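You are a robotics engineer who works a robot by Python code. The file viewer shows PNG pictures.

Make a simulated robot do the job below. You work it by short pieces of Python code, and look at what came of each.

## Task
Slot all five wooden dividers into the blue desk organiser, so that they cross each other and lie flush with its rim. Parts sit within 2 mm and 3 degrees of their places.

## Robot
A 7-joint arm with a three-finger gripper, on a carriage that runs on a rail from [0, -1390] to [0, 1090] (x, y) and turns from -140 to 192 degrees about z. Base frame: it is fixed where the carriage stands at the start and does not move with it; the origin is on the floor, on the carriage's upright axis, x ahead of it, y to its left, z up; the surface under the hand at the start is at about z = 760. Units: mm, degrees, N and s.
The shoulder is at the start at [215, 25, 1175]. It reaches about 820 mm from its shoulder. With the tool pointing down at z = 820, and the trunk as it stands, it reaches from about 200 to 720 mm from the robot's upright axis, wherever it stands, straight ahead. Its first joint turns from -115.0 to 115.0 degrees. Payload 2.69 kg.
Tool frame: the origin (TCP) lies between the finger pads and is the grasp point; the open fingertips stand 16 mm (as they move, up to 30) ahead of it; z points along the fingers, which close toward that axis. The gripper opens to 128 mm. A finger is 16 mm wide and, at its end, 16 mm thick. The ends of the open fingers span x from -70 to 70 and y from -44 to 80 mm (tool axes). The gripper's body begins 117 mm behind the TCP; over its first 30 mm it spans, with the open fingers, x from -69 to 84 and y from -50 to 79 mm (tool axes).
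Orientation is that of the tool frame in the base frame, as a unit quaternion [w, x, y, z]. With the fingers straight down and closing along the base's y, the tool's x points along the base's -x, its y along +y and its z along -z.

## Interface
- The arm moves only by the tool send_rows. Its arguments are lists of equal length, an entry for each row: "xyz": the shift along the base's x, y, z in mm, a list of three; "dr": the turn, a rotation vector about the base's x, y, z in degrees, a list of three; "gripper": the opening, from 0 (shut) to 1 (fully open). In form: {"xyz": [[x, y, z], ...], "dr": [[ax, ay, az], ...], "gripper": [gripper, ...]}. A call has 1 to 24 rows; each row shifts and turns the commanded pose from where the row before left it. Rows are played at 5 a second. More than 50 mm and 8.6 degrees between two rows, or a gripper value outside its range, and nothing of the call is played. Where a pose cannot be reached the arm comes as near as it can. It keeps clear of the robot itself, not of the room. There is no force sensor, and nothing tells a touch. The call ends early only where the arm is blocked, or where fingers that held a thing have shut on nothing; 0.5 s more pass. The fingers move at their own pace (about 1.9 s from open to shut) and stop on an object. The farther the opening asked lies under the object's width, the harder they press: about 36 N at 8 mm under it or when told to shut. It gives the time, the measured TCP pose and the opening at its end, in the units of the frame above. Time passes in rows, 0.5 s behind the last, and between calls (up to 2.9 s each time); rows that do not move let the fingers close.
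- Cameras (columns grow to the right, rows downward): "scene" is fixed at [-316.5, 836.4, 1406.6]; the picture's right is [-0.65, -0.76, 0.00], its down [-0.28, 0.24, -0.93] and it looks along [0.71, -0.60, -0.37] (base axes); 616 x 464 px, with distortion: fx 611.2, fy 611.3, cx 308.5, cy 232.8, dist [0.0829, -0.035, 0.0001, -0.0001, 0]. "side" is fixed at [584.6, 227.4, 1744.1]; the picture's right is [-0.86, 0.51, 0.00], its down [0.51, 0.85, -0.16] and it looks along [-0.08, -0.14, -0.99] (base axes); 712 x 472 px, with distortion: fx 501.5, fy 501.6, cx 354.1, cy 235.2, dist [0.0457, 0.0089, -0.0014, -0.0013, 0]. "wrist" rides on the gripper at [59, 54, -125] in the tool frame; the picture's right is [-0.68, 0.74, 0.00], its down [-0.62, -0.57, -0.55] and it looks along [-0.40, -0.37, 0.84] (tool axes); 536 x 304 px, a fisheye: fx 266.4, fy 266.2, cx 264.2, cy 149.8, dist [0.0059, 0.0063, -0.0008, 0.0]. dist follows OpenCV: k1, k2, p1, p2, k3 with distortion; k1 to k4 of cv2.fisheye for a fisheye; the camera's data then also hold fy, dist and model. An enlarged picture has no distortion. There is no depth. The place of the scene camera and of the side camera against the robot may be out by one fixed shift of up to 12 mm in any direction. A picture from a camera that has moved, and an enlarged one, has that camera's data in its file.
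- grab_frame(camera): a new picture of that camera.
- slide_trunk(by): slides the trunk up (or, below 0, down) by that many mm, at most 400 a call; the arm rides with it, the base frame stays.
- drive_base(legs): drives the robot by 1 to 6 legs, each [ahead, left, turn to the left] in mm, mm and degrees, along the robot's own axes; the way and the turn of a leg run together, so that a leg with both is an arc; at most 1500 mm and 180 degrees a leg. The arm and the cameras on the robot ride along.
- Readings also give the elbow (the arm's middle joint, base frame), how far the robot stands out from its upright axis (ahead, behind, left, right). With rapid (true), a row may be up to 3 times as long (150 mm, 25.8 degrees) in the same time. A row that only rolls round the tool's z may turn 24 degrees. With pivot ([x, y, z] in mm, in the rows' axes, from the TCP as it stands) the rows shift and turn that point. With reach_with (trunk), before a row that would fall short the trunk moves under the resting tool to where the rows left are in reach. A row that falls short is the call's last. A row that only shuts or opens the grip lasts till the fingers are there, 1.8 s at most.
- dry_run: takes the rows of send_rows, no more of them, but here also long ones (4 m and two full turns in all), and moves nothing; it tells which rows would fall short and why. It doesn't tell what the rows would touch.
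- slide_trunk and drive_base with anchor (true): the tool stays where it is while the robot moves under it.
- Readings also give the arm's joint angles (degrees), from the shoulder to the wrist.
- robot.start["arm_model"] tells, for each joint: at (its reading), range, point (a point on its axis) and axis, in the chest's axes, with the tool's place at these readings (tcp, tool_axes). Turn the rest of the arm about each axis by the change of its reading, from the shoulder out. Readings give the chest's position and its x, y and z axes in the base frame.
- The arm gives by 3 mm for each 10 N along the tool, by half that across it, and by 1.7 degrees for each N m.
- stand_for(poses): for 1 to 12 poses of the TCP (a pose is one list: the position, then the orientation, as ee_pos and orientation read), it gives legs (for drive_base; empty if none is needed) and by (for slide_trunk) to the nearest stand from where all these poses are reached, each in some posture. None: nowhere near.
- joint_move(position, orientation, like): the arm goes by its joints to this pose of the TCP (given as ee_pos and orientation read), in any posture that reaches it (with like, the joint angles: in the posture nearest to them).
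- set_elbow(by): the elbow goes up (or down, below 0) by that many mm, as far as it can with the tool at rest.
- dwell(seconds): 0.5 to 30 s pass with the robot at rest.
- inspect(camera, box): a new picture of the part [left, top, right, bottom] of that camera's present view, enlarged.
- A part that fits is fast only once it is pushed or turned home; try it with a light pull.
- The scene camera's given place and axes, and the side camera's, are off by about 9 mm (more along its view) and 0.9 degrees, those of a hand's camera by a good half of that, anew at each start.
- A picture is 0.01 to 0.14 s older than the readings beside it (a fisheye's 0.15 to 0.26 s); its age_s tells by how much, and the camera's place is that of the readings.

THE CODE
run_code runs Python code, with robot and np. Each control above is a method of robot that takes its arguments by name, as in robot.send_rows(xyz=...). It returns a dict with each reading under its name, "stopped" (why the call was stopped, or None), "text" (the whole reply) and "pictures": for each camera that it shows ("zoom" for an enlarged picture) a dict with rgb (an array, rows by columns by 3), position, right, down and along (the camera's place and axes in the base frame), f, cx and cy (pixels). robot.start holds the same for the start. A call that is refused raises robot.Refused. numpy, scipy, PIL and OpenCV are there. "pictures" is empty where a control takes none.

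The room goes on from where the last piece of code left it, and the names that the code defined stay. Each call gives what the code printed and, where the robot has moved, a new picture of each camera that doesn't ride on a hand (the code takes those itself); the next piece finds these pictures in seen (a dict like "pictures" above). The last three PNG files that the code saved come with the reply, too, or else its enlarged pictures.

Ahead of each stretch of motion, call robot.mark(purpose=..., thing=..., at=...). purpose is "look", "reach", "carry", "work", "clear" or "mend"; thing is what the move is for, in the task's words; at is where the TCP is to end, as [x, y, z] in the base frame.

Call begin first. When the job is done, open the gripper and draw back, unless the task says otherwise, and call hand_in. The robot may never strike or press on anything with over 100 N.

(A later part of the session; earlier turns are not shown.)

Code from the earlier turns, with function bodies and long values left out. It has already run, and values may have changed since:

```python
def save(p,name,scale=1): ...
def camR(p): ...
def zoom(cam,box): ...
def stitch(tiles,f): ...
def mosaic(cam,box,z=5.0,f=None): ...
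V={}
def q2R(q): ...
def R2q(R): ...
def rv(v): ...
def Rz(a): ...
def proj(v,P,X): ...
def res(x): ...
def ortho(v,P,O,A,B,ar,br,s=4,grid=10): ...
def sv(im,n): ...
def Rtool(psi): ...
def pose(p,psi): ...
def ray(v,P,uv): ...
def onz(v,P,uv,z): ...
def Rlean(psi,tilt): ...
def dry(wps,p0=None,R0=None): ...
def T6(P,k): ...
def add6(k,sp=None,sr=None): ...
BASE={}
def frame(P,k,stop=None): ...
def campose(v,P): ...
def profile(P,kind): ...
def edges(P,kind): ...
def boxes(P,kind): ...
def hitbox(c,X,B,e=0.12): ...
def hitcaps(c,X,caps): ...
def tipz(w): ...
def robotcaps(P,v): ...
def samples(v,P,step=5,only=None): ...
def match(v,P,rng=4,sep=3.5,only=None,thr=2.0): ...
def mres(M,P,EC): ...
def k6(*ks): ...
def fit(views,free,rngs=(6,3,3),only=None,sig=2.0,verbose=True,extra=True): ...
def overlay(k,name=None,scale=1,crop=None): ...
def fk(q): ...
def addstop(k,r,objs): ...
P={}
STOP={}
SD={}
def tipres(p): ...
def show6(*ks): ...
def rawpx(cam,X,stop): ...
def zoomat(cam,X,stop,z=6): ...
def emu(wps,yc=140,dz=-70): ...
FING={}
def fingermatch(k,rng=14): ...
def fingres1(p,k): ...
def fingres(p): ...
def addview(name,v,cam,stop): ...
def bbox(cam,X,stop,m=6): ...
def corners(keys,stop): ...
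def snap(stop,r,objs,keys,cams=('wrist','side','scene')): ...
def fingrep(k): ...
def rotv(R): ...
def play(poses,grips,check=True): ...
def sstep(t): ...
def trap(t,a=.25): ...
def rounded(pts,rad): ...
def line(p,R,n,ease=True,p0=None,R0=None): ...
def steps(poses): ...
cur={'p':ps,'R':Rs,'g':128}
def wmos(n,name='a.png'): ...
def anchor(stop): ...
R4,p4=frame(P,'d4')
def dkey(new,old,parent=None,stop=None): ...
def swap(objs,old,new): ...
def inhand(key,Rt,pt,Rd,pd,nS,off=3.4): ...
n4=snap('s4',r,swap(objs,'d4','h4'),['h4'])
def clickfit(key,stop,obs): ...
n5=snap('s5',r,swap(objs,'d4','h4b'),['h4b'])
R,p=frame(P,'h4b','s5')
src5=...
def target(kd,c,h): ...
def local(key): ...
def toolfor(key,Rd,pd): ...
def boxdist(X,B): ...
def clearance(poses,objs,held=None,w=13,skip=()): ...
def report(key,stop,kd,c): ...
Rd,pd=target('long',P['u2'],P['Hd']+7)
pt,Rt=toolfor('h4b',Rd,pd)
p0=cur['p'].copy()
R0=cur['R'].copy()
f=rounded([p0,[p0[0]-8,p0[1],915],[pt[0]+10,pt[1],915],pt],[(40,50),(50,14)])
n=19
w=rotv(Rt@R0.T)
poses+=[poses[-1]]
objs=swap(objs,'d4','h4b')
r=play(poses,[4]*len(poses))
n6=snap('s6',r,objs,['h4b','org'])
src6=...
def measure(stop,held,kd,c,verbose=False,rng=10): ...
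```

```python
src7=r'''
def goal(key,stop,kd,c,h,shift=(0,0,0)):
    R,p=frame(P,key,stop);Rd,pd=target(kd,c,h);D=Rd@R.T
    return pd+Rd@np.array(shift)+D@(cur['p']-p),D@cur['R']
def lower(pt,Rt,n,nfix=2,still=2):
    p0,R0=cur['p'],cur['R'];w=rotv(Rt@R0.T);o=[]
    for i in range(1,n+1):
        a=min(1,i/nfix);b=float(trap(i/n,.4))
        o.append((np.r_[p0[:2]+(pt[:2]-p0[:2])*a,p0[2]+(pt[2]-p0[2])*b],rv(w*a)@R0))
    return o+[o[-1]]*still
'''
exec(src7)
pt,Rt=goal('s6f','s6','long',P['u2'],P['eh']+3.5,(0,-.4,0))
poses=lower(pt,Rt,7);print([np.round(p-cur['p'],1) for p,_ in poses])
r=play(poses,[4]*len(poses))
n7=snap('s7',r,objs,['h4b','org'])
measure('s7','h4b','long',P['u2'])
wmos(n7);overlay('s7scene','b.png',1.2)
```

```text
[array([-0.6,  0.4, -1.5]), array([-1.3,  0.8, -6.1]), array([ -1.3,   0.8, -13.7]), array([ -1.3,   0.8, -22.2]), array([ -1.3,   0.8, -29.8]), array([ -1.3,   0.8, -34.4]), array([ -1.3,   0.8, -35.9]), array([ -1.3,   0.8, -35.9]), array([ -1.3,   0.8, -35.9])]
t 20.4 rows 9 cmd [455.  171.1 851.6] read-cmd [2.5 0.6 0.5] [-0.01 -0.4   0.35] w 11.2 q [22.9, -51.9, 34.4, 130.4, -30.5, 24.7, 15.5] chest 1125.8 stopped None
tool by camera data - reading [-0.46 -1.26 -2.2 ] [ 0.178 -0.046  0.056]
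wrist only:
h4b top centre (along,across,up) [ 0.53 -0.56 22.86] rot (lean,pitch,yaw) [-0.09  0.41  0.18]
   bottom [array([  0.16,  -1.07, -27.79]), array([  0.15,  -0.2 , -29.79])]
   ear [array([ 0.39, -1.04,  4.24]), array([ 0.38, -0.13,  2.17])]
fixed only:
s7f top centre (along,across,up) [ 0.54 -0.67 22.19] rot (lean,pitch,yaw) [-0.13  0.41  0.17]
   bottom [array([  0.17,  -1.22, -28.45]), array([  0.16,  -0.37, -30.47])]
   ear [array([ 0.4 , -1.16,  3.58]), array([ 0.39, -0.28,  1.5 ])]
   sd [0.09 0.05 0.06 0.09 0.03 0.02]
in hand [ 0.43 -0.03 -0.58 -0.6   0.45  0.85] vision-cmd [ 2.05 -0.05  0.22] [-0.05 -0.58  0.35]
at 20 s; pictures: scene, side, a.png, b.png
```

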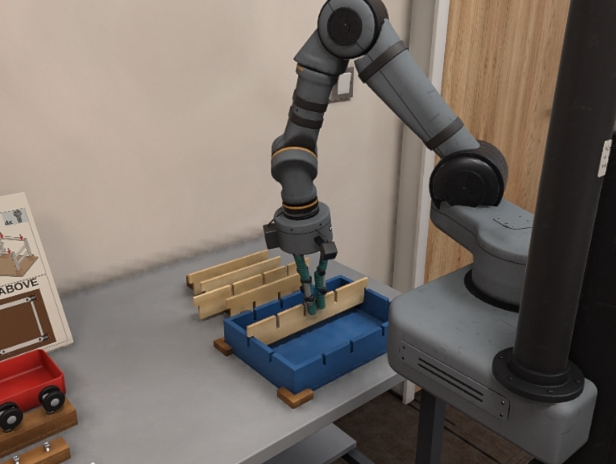

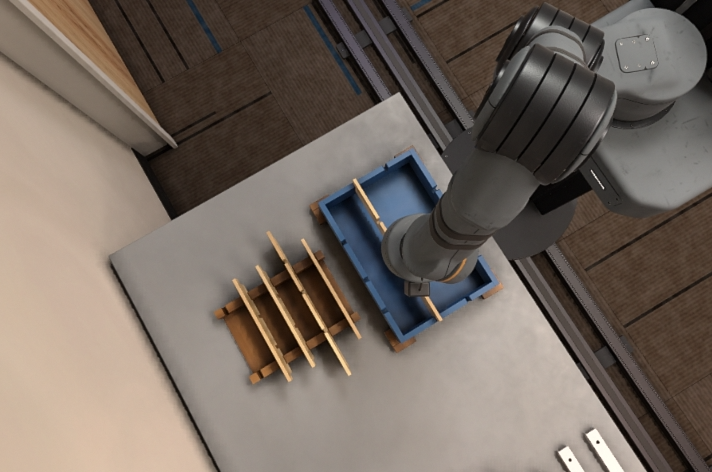

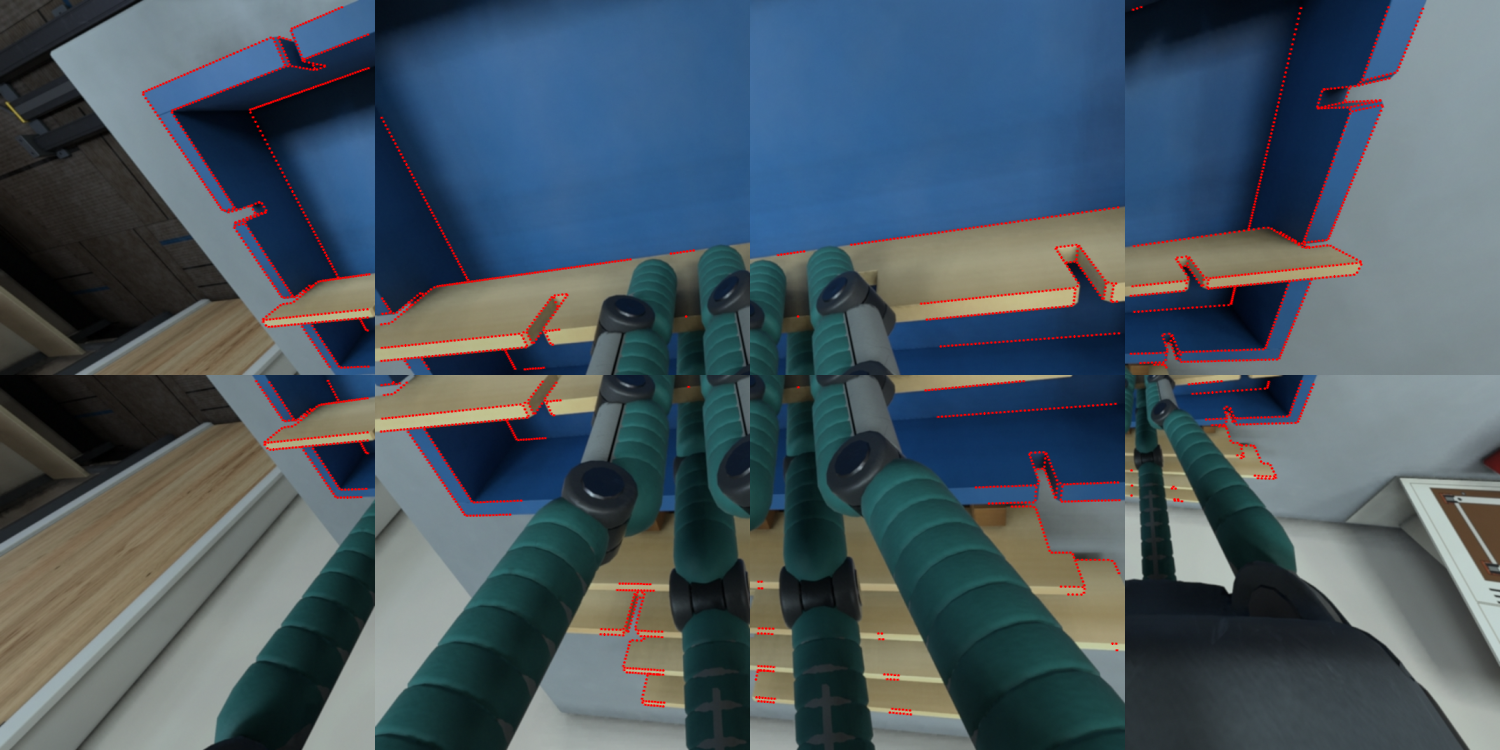

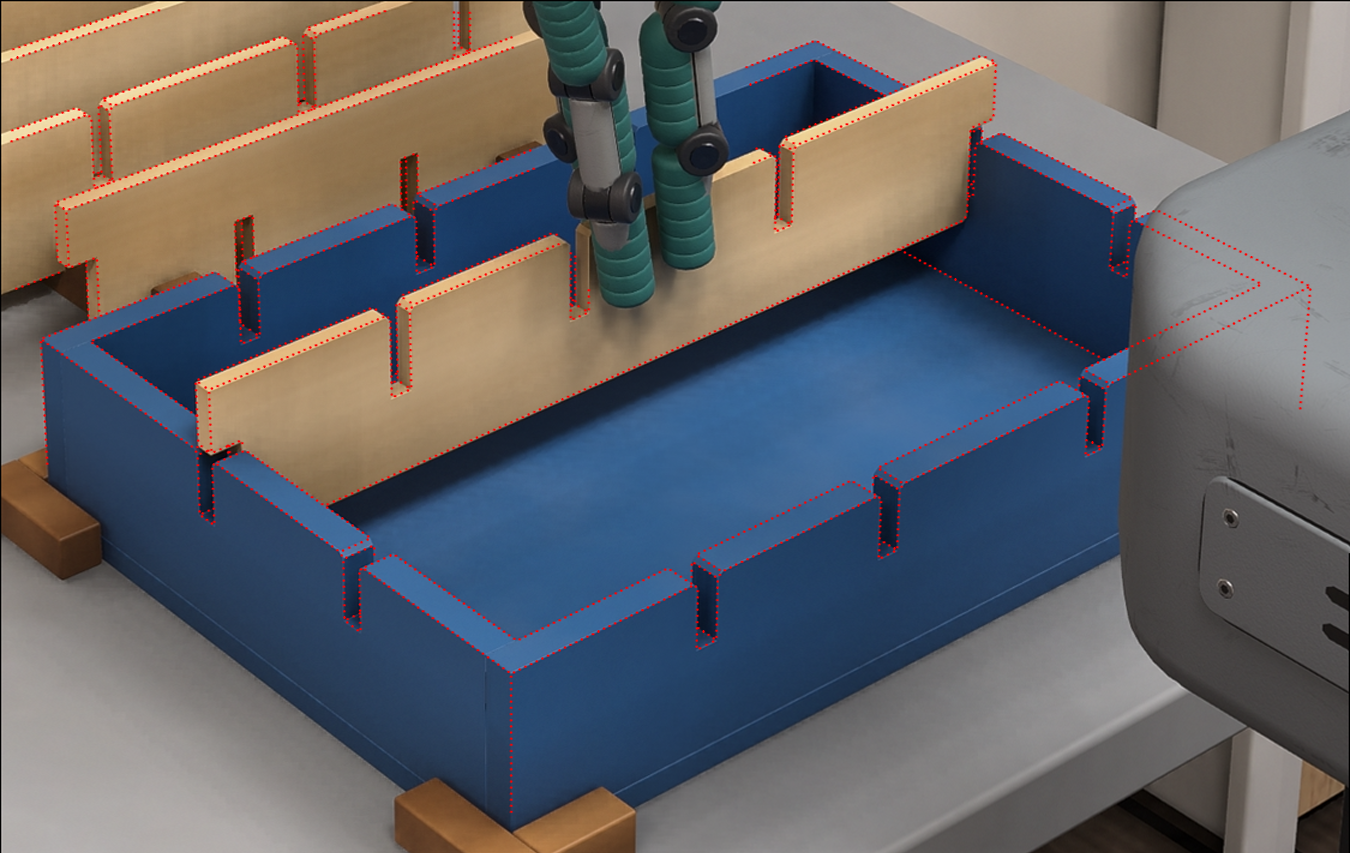

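```python
pt,Rt=goal('s7f','s7','long',P['u2'],-1.8)
robot.mark(purpose='work',thing='far long wooden divider, pressed into the organiser',at=[float(a) for a in pt])
poses=lower(pt,Rt,7,nfix=1,still=1)
r=play(poses,[4]*len(poses))
n8=snap('s8',r,objs,['h4b','org'])
measure('s8','h4b','long',P['u2'],True)
wmos(n8);overlay('s8scene','b.png',1.2)
```

```text
t 22.1 rows 8 cmd [454.4 170.5 827.7] read-cmd [ 1.8 -0.8  1.3] [ 0.1  -0.31  0.14] w 11.2 q [24.4, -53.3, 39.1, 129.3, -32.5, 20.7, 20.2] chest 1125.9 stopped None
tool by camera data - reading [ 2.1  -0.63 -1.13] [-0.082 -0.03  -0.02 ]
s8w0 530 / 632 org:455:0.18 h4b:75:0.24
s8w1 248 / 277 org:39:0.21 h4b:209:0.15
s8w2 223 / 251 org:17:0.32 h4b:206:0.14
s8w3 455 / 621 org:283:0.18 h4b:172:0.24
s8w4 197 / 233 org:122:0.09 h4b:75:0.23
s8w5 392 / 442 org:126:0.15 d0:40:0.17 d1:63:0.28 d2:40:0.24 d3:15:0.15 h4b:108:0.27
s8w6 249 / 289 org:115:0.25 d0:41:0.22 d1:25:0.21 d2:26:0.19 d3:13:0.25 h4b:29:0.12
s8w7 126 / 195 org:95:0.29 d0:9:0.06 d1:12:0.18 h4b:10:0.16
wrist only:
h4b top centre (along,across,up) [-0.16 -0.12 -0.07] rot (lean,pitch,yaw) [ 0.19 -0.   -0.12]
   bottom [array([ -0.16,   0.33, -51.72]), array([ -0.16,  -0.23, -51.72])]
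   ear [array([ -0.16,   0.24, -19.72]), array([ -0.16,  -0.35, -19.72])]
s8side 1585 / 2028 org:1103:0.16 d0:121:0.18 d1:136:0.16 s8f:225:0.11
s8scene 1622 / 2103 org:830:0.16 d0:216:0.12 d1:154:0.15 d2:50:0.15 s8f:372:0.16
fixed only:
s8f top centre (along,across,up) [-0.14  0.01 -0.08] rot (lean,pitch,yaw) [ 0.03  0.   -0.12]
   bottom [array([ -0.14,   0.34, -51.72]), array([ -0.14,  -0.26, -51.74])]
   ear [array([ -0.14,   0.34, -19.72]), array([ -0.14,  -0.29, -19.74])]
   sd [0.11 0.05 0.06 0.1  0.04 0.02]
in hand [ 0.43  0.02 -0.49 -0.68  0.44  0.95] vision-cmd [ 2.38 -0.19  1.22] [-0.06 -0.36  0.12]
at 22 s; pictures: scene, side, a.png, b.png
```

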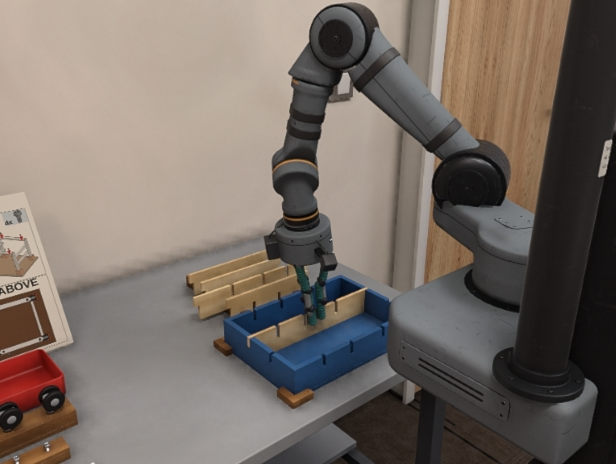

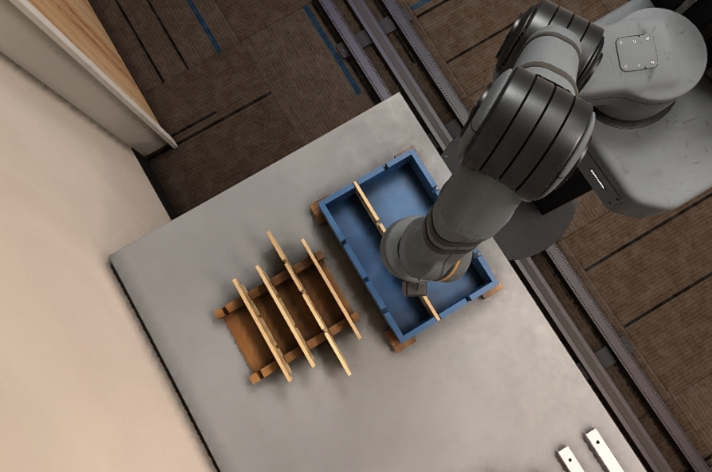

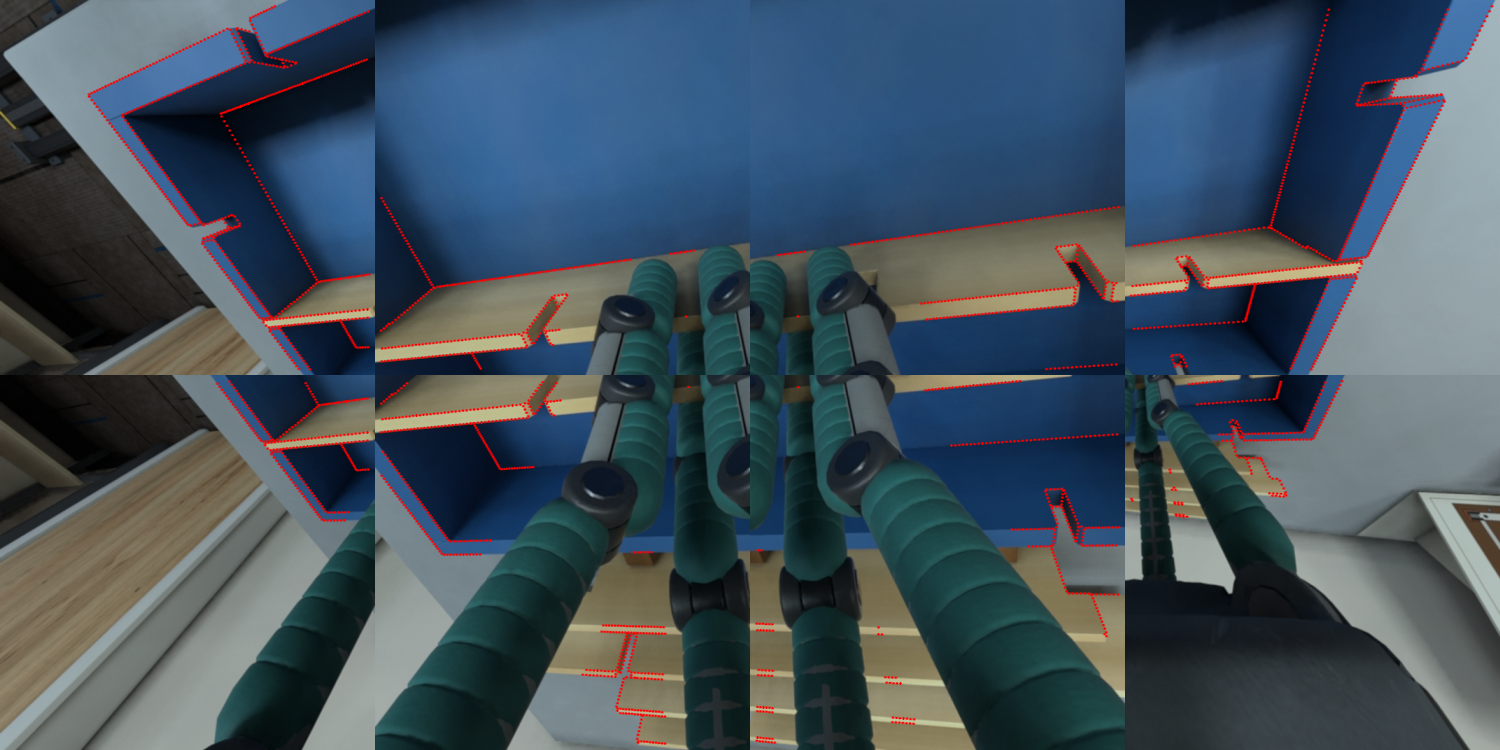

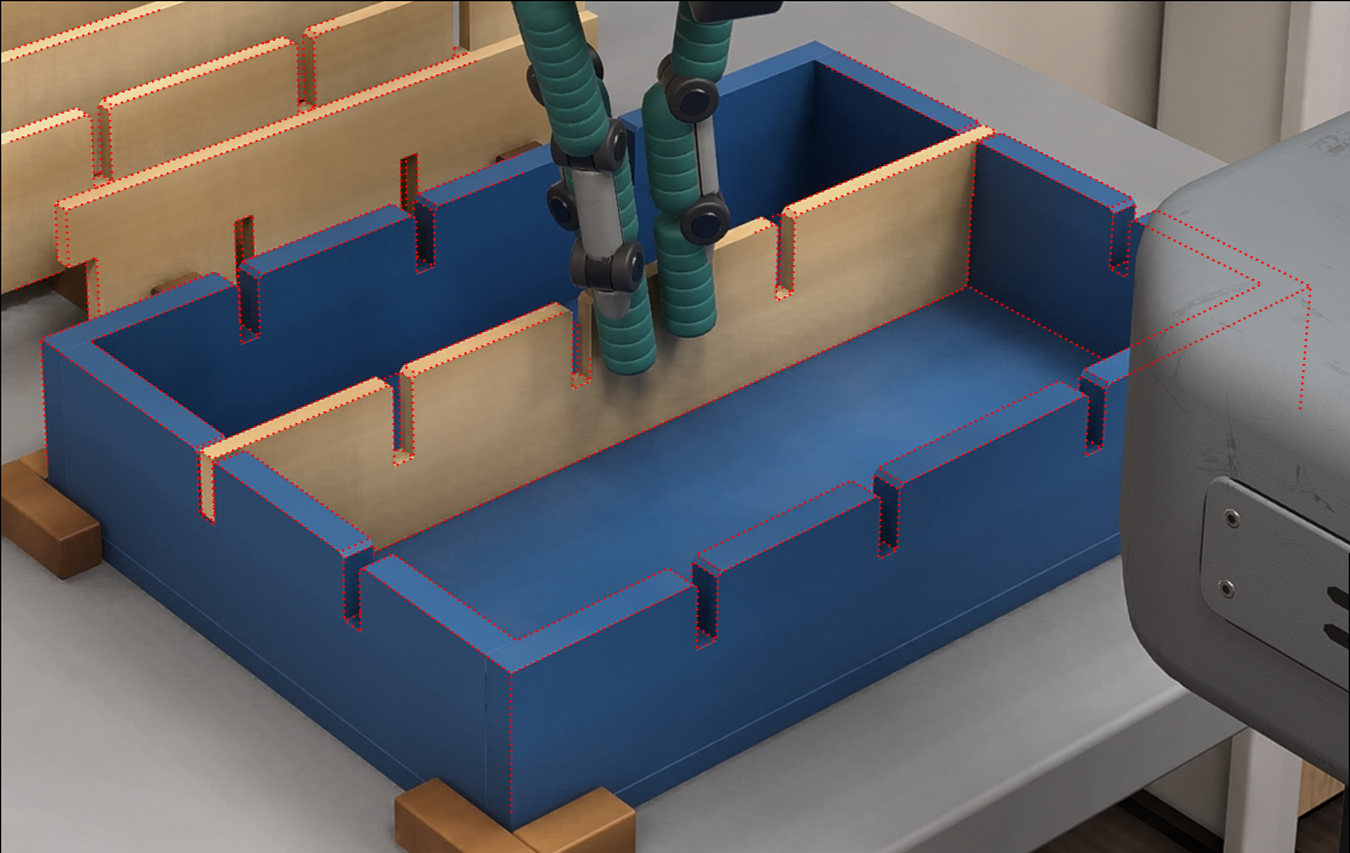

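```python
src8=r'''
def fdir(a): return np.array([np.cos(np.radians(a)),np.sin(np.radians(a)),0])
def grasp(key,psi,X,lean=0,h=22,off=3.3):
    Rd,pd=frame(P,key);Rg=Rlean(psi,lean)
    nS=[fdir(a) for a in(90,210,330) if abs((Rg@fdir(a))[0])>.9][0]
    top=pd+Rd[:,0]*X+[-(P['Hd']-6)*np.sin(np.radians(lean)),0,0]
    return top-Rg@(off*nS+[0,0,28.8-h]),Rg,nS
def release_and_reach(name_old,name_new,pg,Rg,n,wrel=24):
    p0,R0=cur['p'].copy(),cur['R'].copy()
    up=p0-R0[:,2]*62;ab=pg-Rg[:,2]*62
    f=rounded([p0,up,ab,pg],[(32,45),(45,30)]);w=rotv(Rg@R0.T)
    us=[float(trap(t,.4)) for t in np.arange(1,n+1)/n]
    Ltot=np.linalg.norm(np.diff([f(u) for u in np.linspace(0,1,200)],axis=0),axis=1).sum()
    ts=np.arange(1,n+1)/n;ta=np.interp(26/Ltot,us,ts);tb=np.interp(1-32/Ltot,us,ts)
    poses=[(p0,R0)]+[(f(u),rv(w*float(trap((t-ta)/(tb-ta),.15)))@R0) for t,u in zip(ts,us)];poses+=[poses[-1]]
    g=[wrel]+[wrel if u*Ltot<26 else 41 for u in us]+[41]
    print(steps(poses),clearance(poses,objs,None,g))
    return poses,g
def atgrasp(stop,r,key,pg,Rg):
    n=snap(stop,r,objs,[key],cams=('wrist','scene'))
    fit(n[:8],k6(stop),rngs=(12,6,3,3),extra=False,verbose=False)
    R,p=frame(P,stop);print('vision-plan',np.round(p-pg,2),np.round(rotv(R@Rg.T),2))
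    fingermatch(n[-1]);fingrep(n[-1]);FING.pop(n[-1])
    wmos(n);overlay(n[-1],'b.png',1.5)
'''
exec(src8)
dkey('p4','s8f');objs=swap(objs,'h4b','p4')
cur['p']=cur['p']+[2.05,-.05,.2];cur['R']=rv([0,-.3,.1])@cur['R']
pg,Rg,nS=grasp('d1',-30,-3);print(pg,Rg@nS)
poses,g=release_and_reach('','',pg,Rg,17)
```

```text
[650.39865748 172.79984575 828.83720782] [-1.00000000e+00 -6.03185579e-16  0.00000000e+00]
(np.float64(28.4), np.float64(7.4)) [2.5, 2.5, 2.5, 2.5, 6.6, 12.7, 26.2, 37.8, 36.0, 37.0, 35.9, 35.9, 26.7, 11.8, 6.5, 6.5, 6.5, 6.5, 6.5]
at 22 s; pictures: none, as the robot has not moved
```

```python
robot.mark(purpose='clear',thing='first long wooden divider',at=[float(a) for a in cur['p']])
play(poses[:1],g[:1])
robot.mark(purpose='reach',thing='second long wooden divider',at=[float(a) for a in pg])
r=play(poses[1:],g[1:])
atgrasp('s9',r,'d1',pg,Rg)
```

```text
t 22.9 rows 1 cmd [456.4 170.5 827.9] read-cmd [ 1.7  0.9 -0.8] [ 0.1  -0.01  0.04] w 24.0 q [24.5, -53.5, 39.4, 129.3, -32.7, 20.5, 20.5] chest 1125.8 stopped None
t 26.7 rows 18 cmd [650.4 172.8 828.8] read-cmd [-0.2 -1.6 -0.8] [ 0.08 -0.14 -0.13] w 41.2 q [13.4, -22.2, 56.3, 81.0, -12.8, 49.6, 25.7] chest 1125.8 stopped None
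tool by camera data - reading [ 0.44  0.64 -1.4 ] [ 0.036 -0.059  0.016]
vision-plan [ 0.16 -0.54 -0.02] [-0.03 -0.13 -0.11]
s9scene [(0, -1, 0.39), (0, 1, -3.28), (1, -1, -4.56), (1, 1, -5.17), (2, -1, 0.0), (2, 1, 0.0)]
at 27 s; pictures: scene, side, a.png, b.png
```

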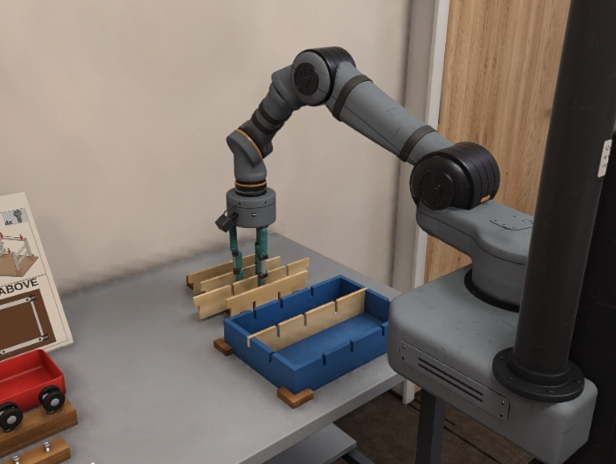

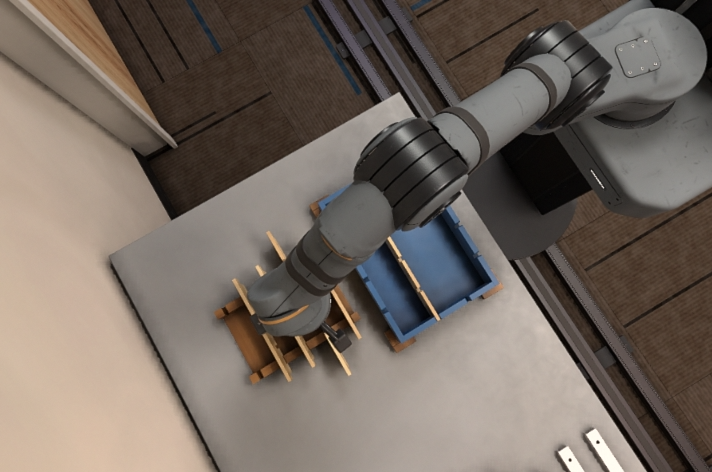

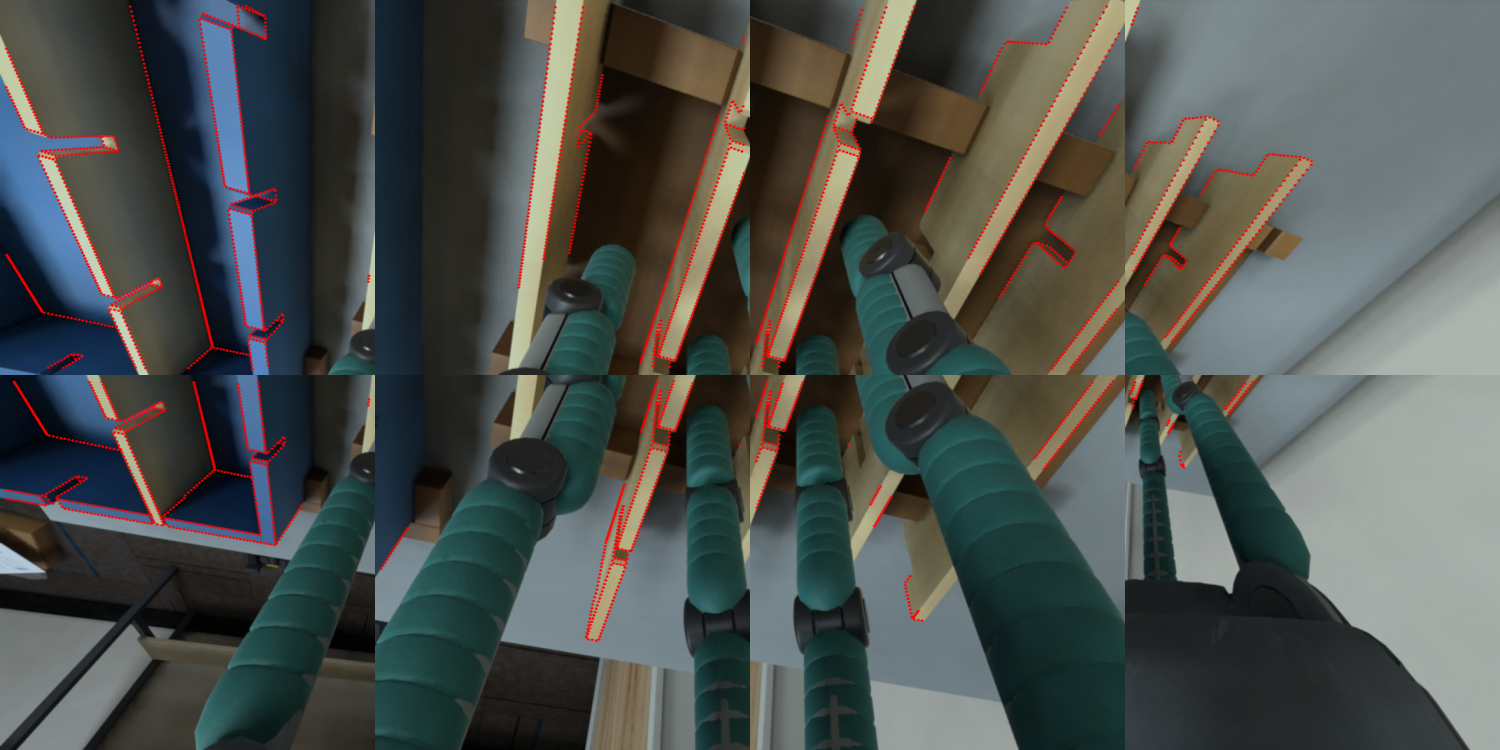

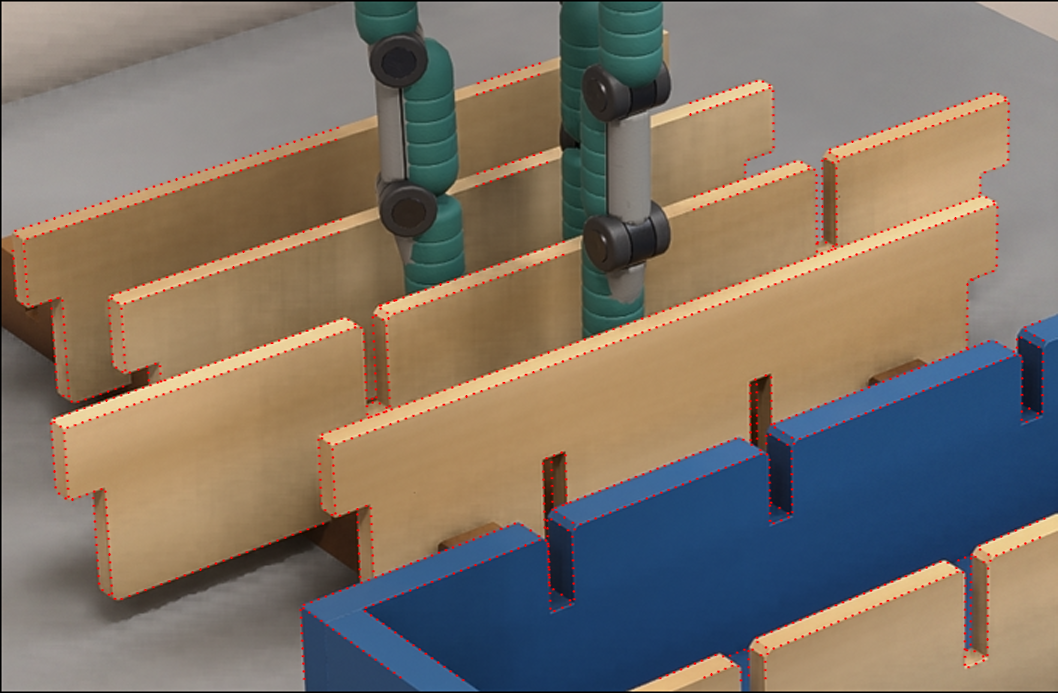

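```python
src9=r'''
def lift(dz,n,dirv=(0,0,1)):
    p0=cur['p'].copy();d=np.array(dirv,float);d/=d[2]
    return [(p0+d*dz*float(trap(t,.5)),cur['R']) for t in np.arange(1,n+1)/n]
def checkheld(stop,r,held):
    n=snap(stop,r,objs,[held],cams=('wrist','scene'))
    fit(n[:8],k6(held),rngs=(12,6,3,3),extra=False,only=[held],verbose=True)
    print('in hand',np.round(T6(P,held),2),np.round([SD[k] for k in k6(held)],2))
    wmos(n);overlay(n[-1],'b.png',1.5)
'''
exec(src9)
anchor('s9')
r=play([(cur['p'],cur['R'])],[3])
Rt,pt=frame(P,'s9');Rd,pd=frame(P,'d1');inhand('h1',Rt,pt,Rd,pd,nS,3.3);objs=swap(objs,'d1','h1')
pe,Re=toolfor('h1',*target('long',P['u1'],0))
robot.mark(purpose='carry',thing='second long wooden divider',at=[float(a) for a in pe])
poses=lift(72,8)
r=play(poses,[3]*len(poses))
checkheld('s10',r,'h1')
```

```text
vision-cmd [ 0.16 -0.54 -0.02] [-0.03 -0.13 -0.11]
t 27.9 rows 1 cmd [650.6 172.3 828.8] read-cmd [-0.3 -1.1 -1.1] [ 0.12 -0.01 -0.01] w 11.4 q [13.4, -22.2, 56.4, 81.0, -12.8, 49.5, 25.7] chest 1125.8 stopped None
t 29.8 rows 8 cmd [650.6 172.3 900.8] read-cmd [-0.7 -0.2 -0.9] [ 0.12 -0.01 -0.01] w 11.1 q [12.6, -21.2, 47.3, 80.4, -16.3, 61.1, 22.0] chest 1125.8 stopped None
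tool by camera data - reading [-0.03 -0.63 -1.05] [-0.004 -0.041  0.06 ]
s10w1 141 / 738 h1:141:0.08
s10w2 204 / 736 h1:204:0.12
s10w3 4 / 142 h1:4:0.52
s10w5 14 / 170 h1:14:0.07
s10w6 3 / 46 h1:3:0.35
s10w7 1 / 18 h1:1:0.12
in hand [-0.15 -0.62  1.31  0.38  0.05  0.1 ] [0.18 0.21 1.24 0.1  0.75 0.13]
at 30 s; pictures: scene, side, a.png, b.png
```

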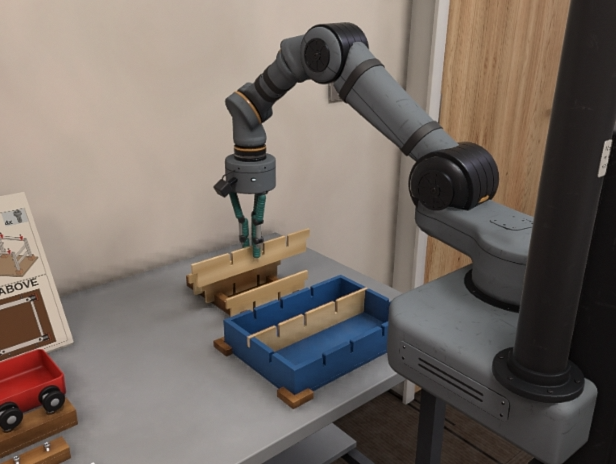

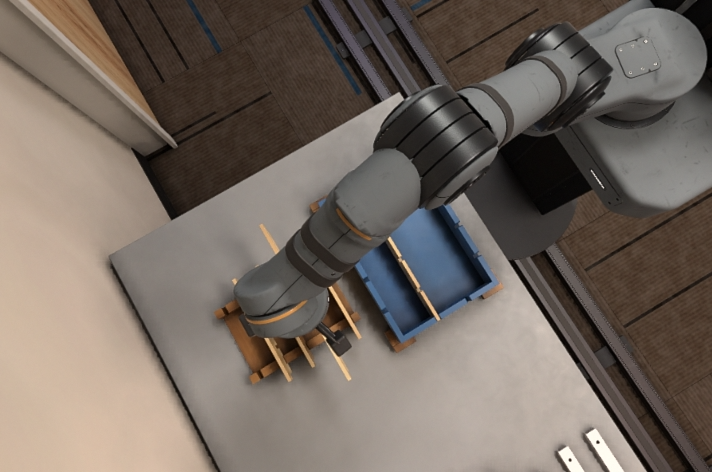

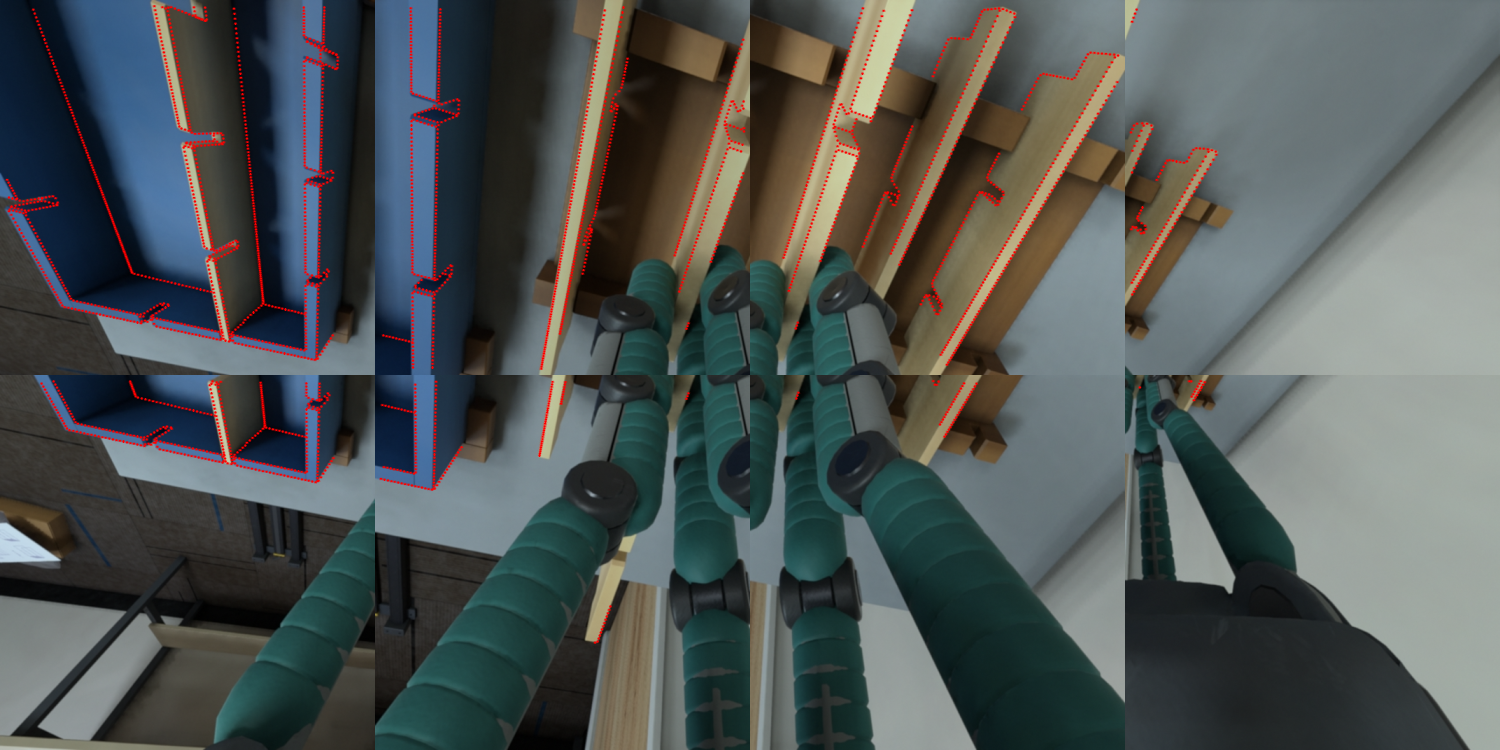

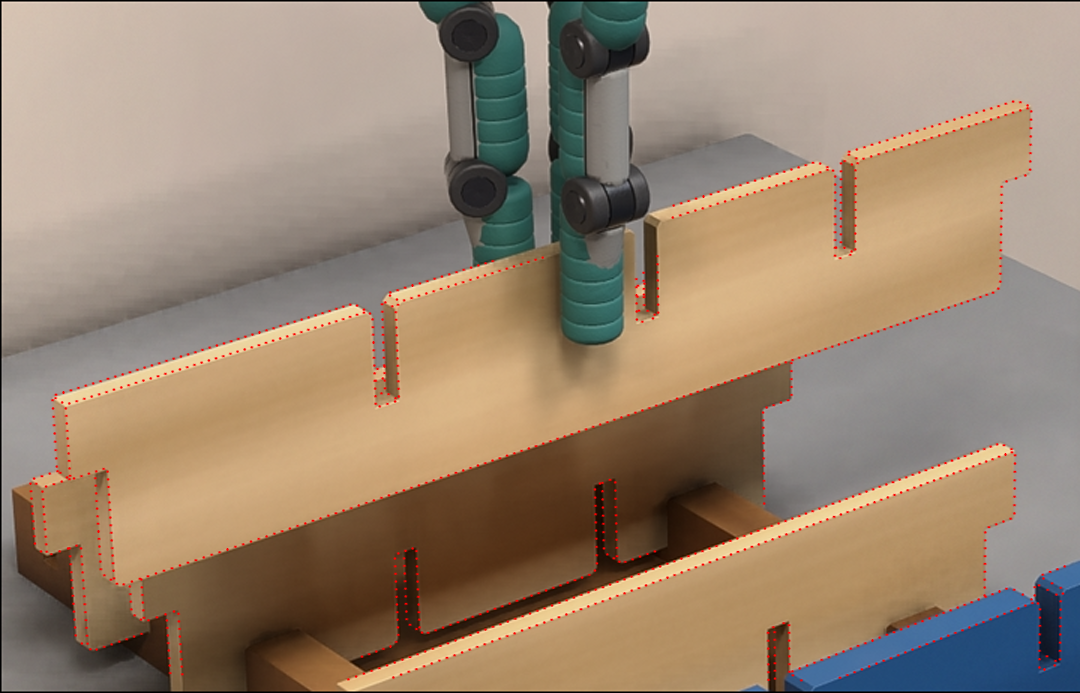

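```python
for k in k6('h1'): P[k]=0.
src10=r'''
def carry(held,kd,c,turn,n,a=.3,still=2,hover=7):
    pt,Rt=toolfor(held,*target(kd,c,P['Hd']+hover));p0,R0=cur['p'].copy(),cur['R'].copy()
    w=rotv(Rt@(Rz(turn)@R0).T);poses=[]
    for t in np.arange(1,n+1)/n:
        u=float(trap(t,.4));b=float(trap(t,a))
        poses.append((np.r_[p0[:2]+(pt[:2]-p0[:2])*u,p0[2]+(pt[2]-p0[2])*sstep((t-.7)/.3)],rv(w*b)@Rz(turn*b)@R0))
    poses+=[poses[-1]]*still
    print('rest turn',np.round(w,1),steps(poses),clearance(poses,objs,held));return poses
'''
exec(src10)
poses=carry('h1','long',P['u1'],180,23,a=.08,still=1)
r=play(poses,[3]*len(poses))
n=snap('s11',r,objs,['h1','org'])
measure('s11','h1','long',P['u1'],True)
wmos(n);overlay(n[-1],'b.png',1.2);overlay(n[-2],'c.png',1)
```

```text
rest turn [-0.  -0.1  0.1] (np.float64(18.8), np.float64(8.5)) [42.4, 29.6, 20.3, 20.3, 20.3, 20.3, 20.3, 20.3, 20.4, 20.4, 20.4, 20.5, 20.5, 20.5, 20.6, 22.1, 21.4, 19.3, 16.6, 14.4, 10.5, 8.1, 7.3, 7.3]
t 34.8 rows 24 cmd [391.6 167.5 885.5] read-cmd [-2.4 -0.6 -1.4] [-0.08  0.14  0.12] w 11.1 q [45.6, -77.9, 24.3, 136.1, -6.1, 22.9, -123.4] chest 1125.5 stopped None
tool by camera data - reading [ 3.27  1.8  -0.69] [ 0.067 -0.031  0.006]
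s11w0 835 / 1038 org:341:0.20 d0:290:0.14 d2:157:0.13 p4:47:0.35
s11w1 602 / 705 org:122:0.40 h1:139:0.05 p4:341:0.13
s11w2 458 / 520 org:255:0.14 h1:203:0.06
s11w3 167 / 190 org:162:0.28 h1:5:0.02
s11w4 274 / 360 org:137:0.19 d0:64:0.13 d2:34:0.11 p4:39:0.37
s11w5 219 / 308 org:87:0.16 h1:11:0.18 p4:121:0.18
s11w6 3 / 3 org:2:0.08 h1:1:0.22
s11w7 1 / 1 h1:1:0.11
wrist only:
h1 top centre (along,across,up) [ 0.28  0.24 56.72] rot (lean,pitch,yaw) [ 0.17 -0.54 -0.6 ]
   bottom [array([0.79, 1.85, 3.75]), array([ 0.76, -1.06,  6.39])]
   ear [array([ 0.48,  1.81, 35.7 ]), array([ 0.45, -1.21, 38.43])]
s11side 1771 / 2297 org:973:0.16 d0:121:0.16 s11f:197:0.22 p4:480:0.18
s11scene 1837 / 2333 org:805:0.18 d0:275:0.15 s11f:456:0.15 d2:145:0.14 p4:156:0.16
fixed only:
s11f top centre (along,across,up) [-0.12  0.88 59.02] rot (lean,pitch,yaw) [ 0.27 -0.02  0.  ]
   bottom [array([-0.1 ,  1.12,  7.33]), array([-0.1 ,  1.12,  7.41])]
   ear [array([-0.11,  0.97, 39.33]), array([-0.11,  0.97, 39.41])]
   sd [0.1  0.08 0.07 0.1  0.04 0.03]
in hand [ 0.28 -0.09 -1.27  0.04 -0.52 -0.08] vision-cmd [-0.34  0.02 -0.66] [ 0.03  0.13 -0.51]
at 35 s; pictures: scene, side, a.png, b.png, c.png
```

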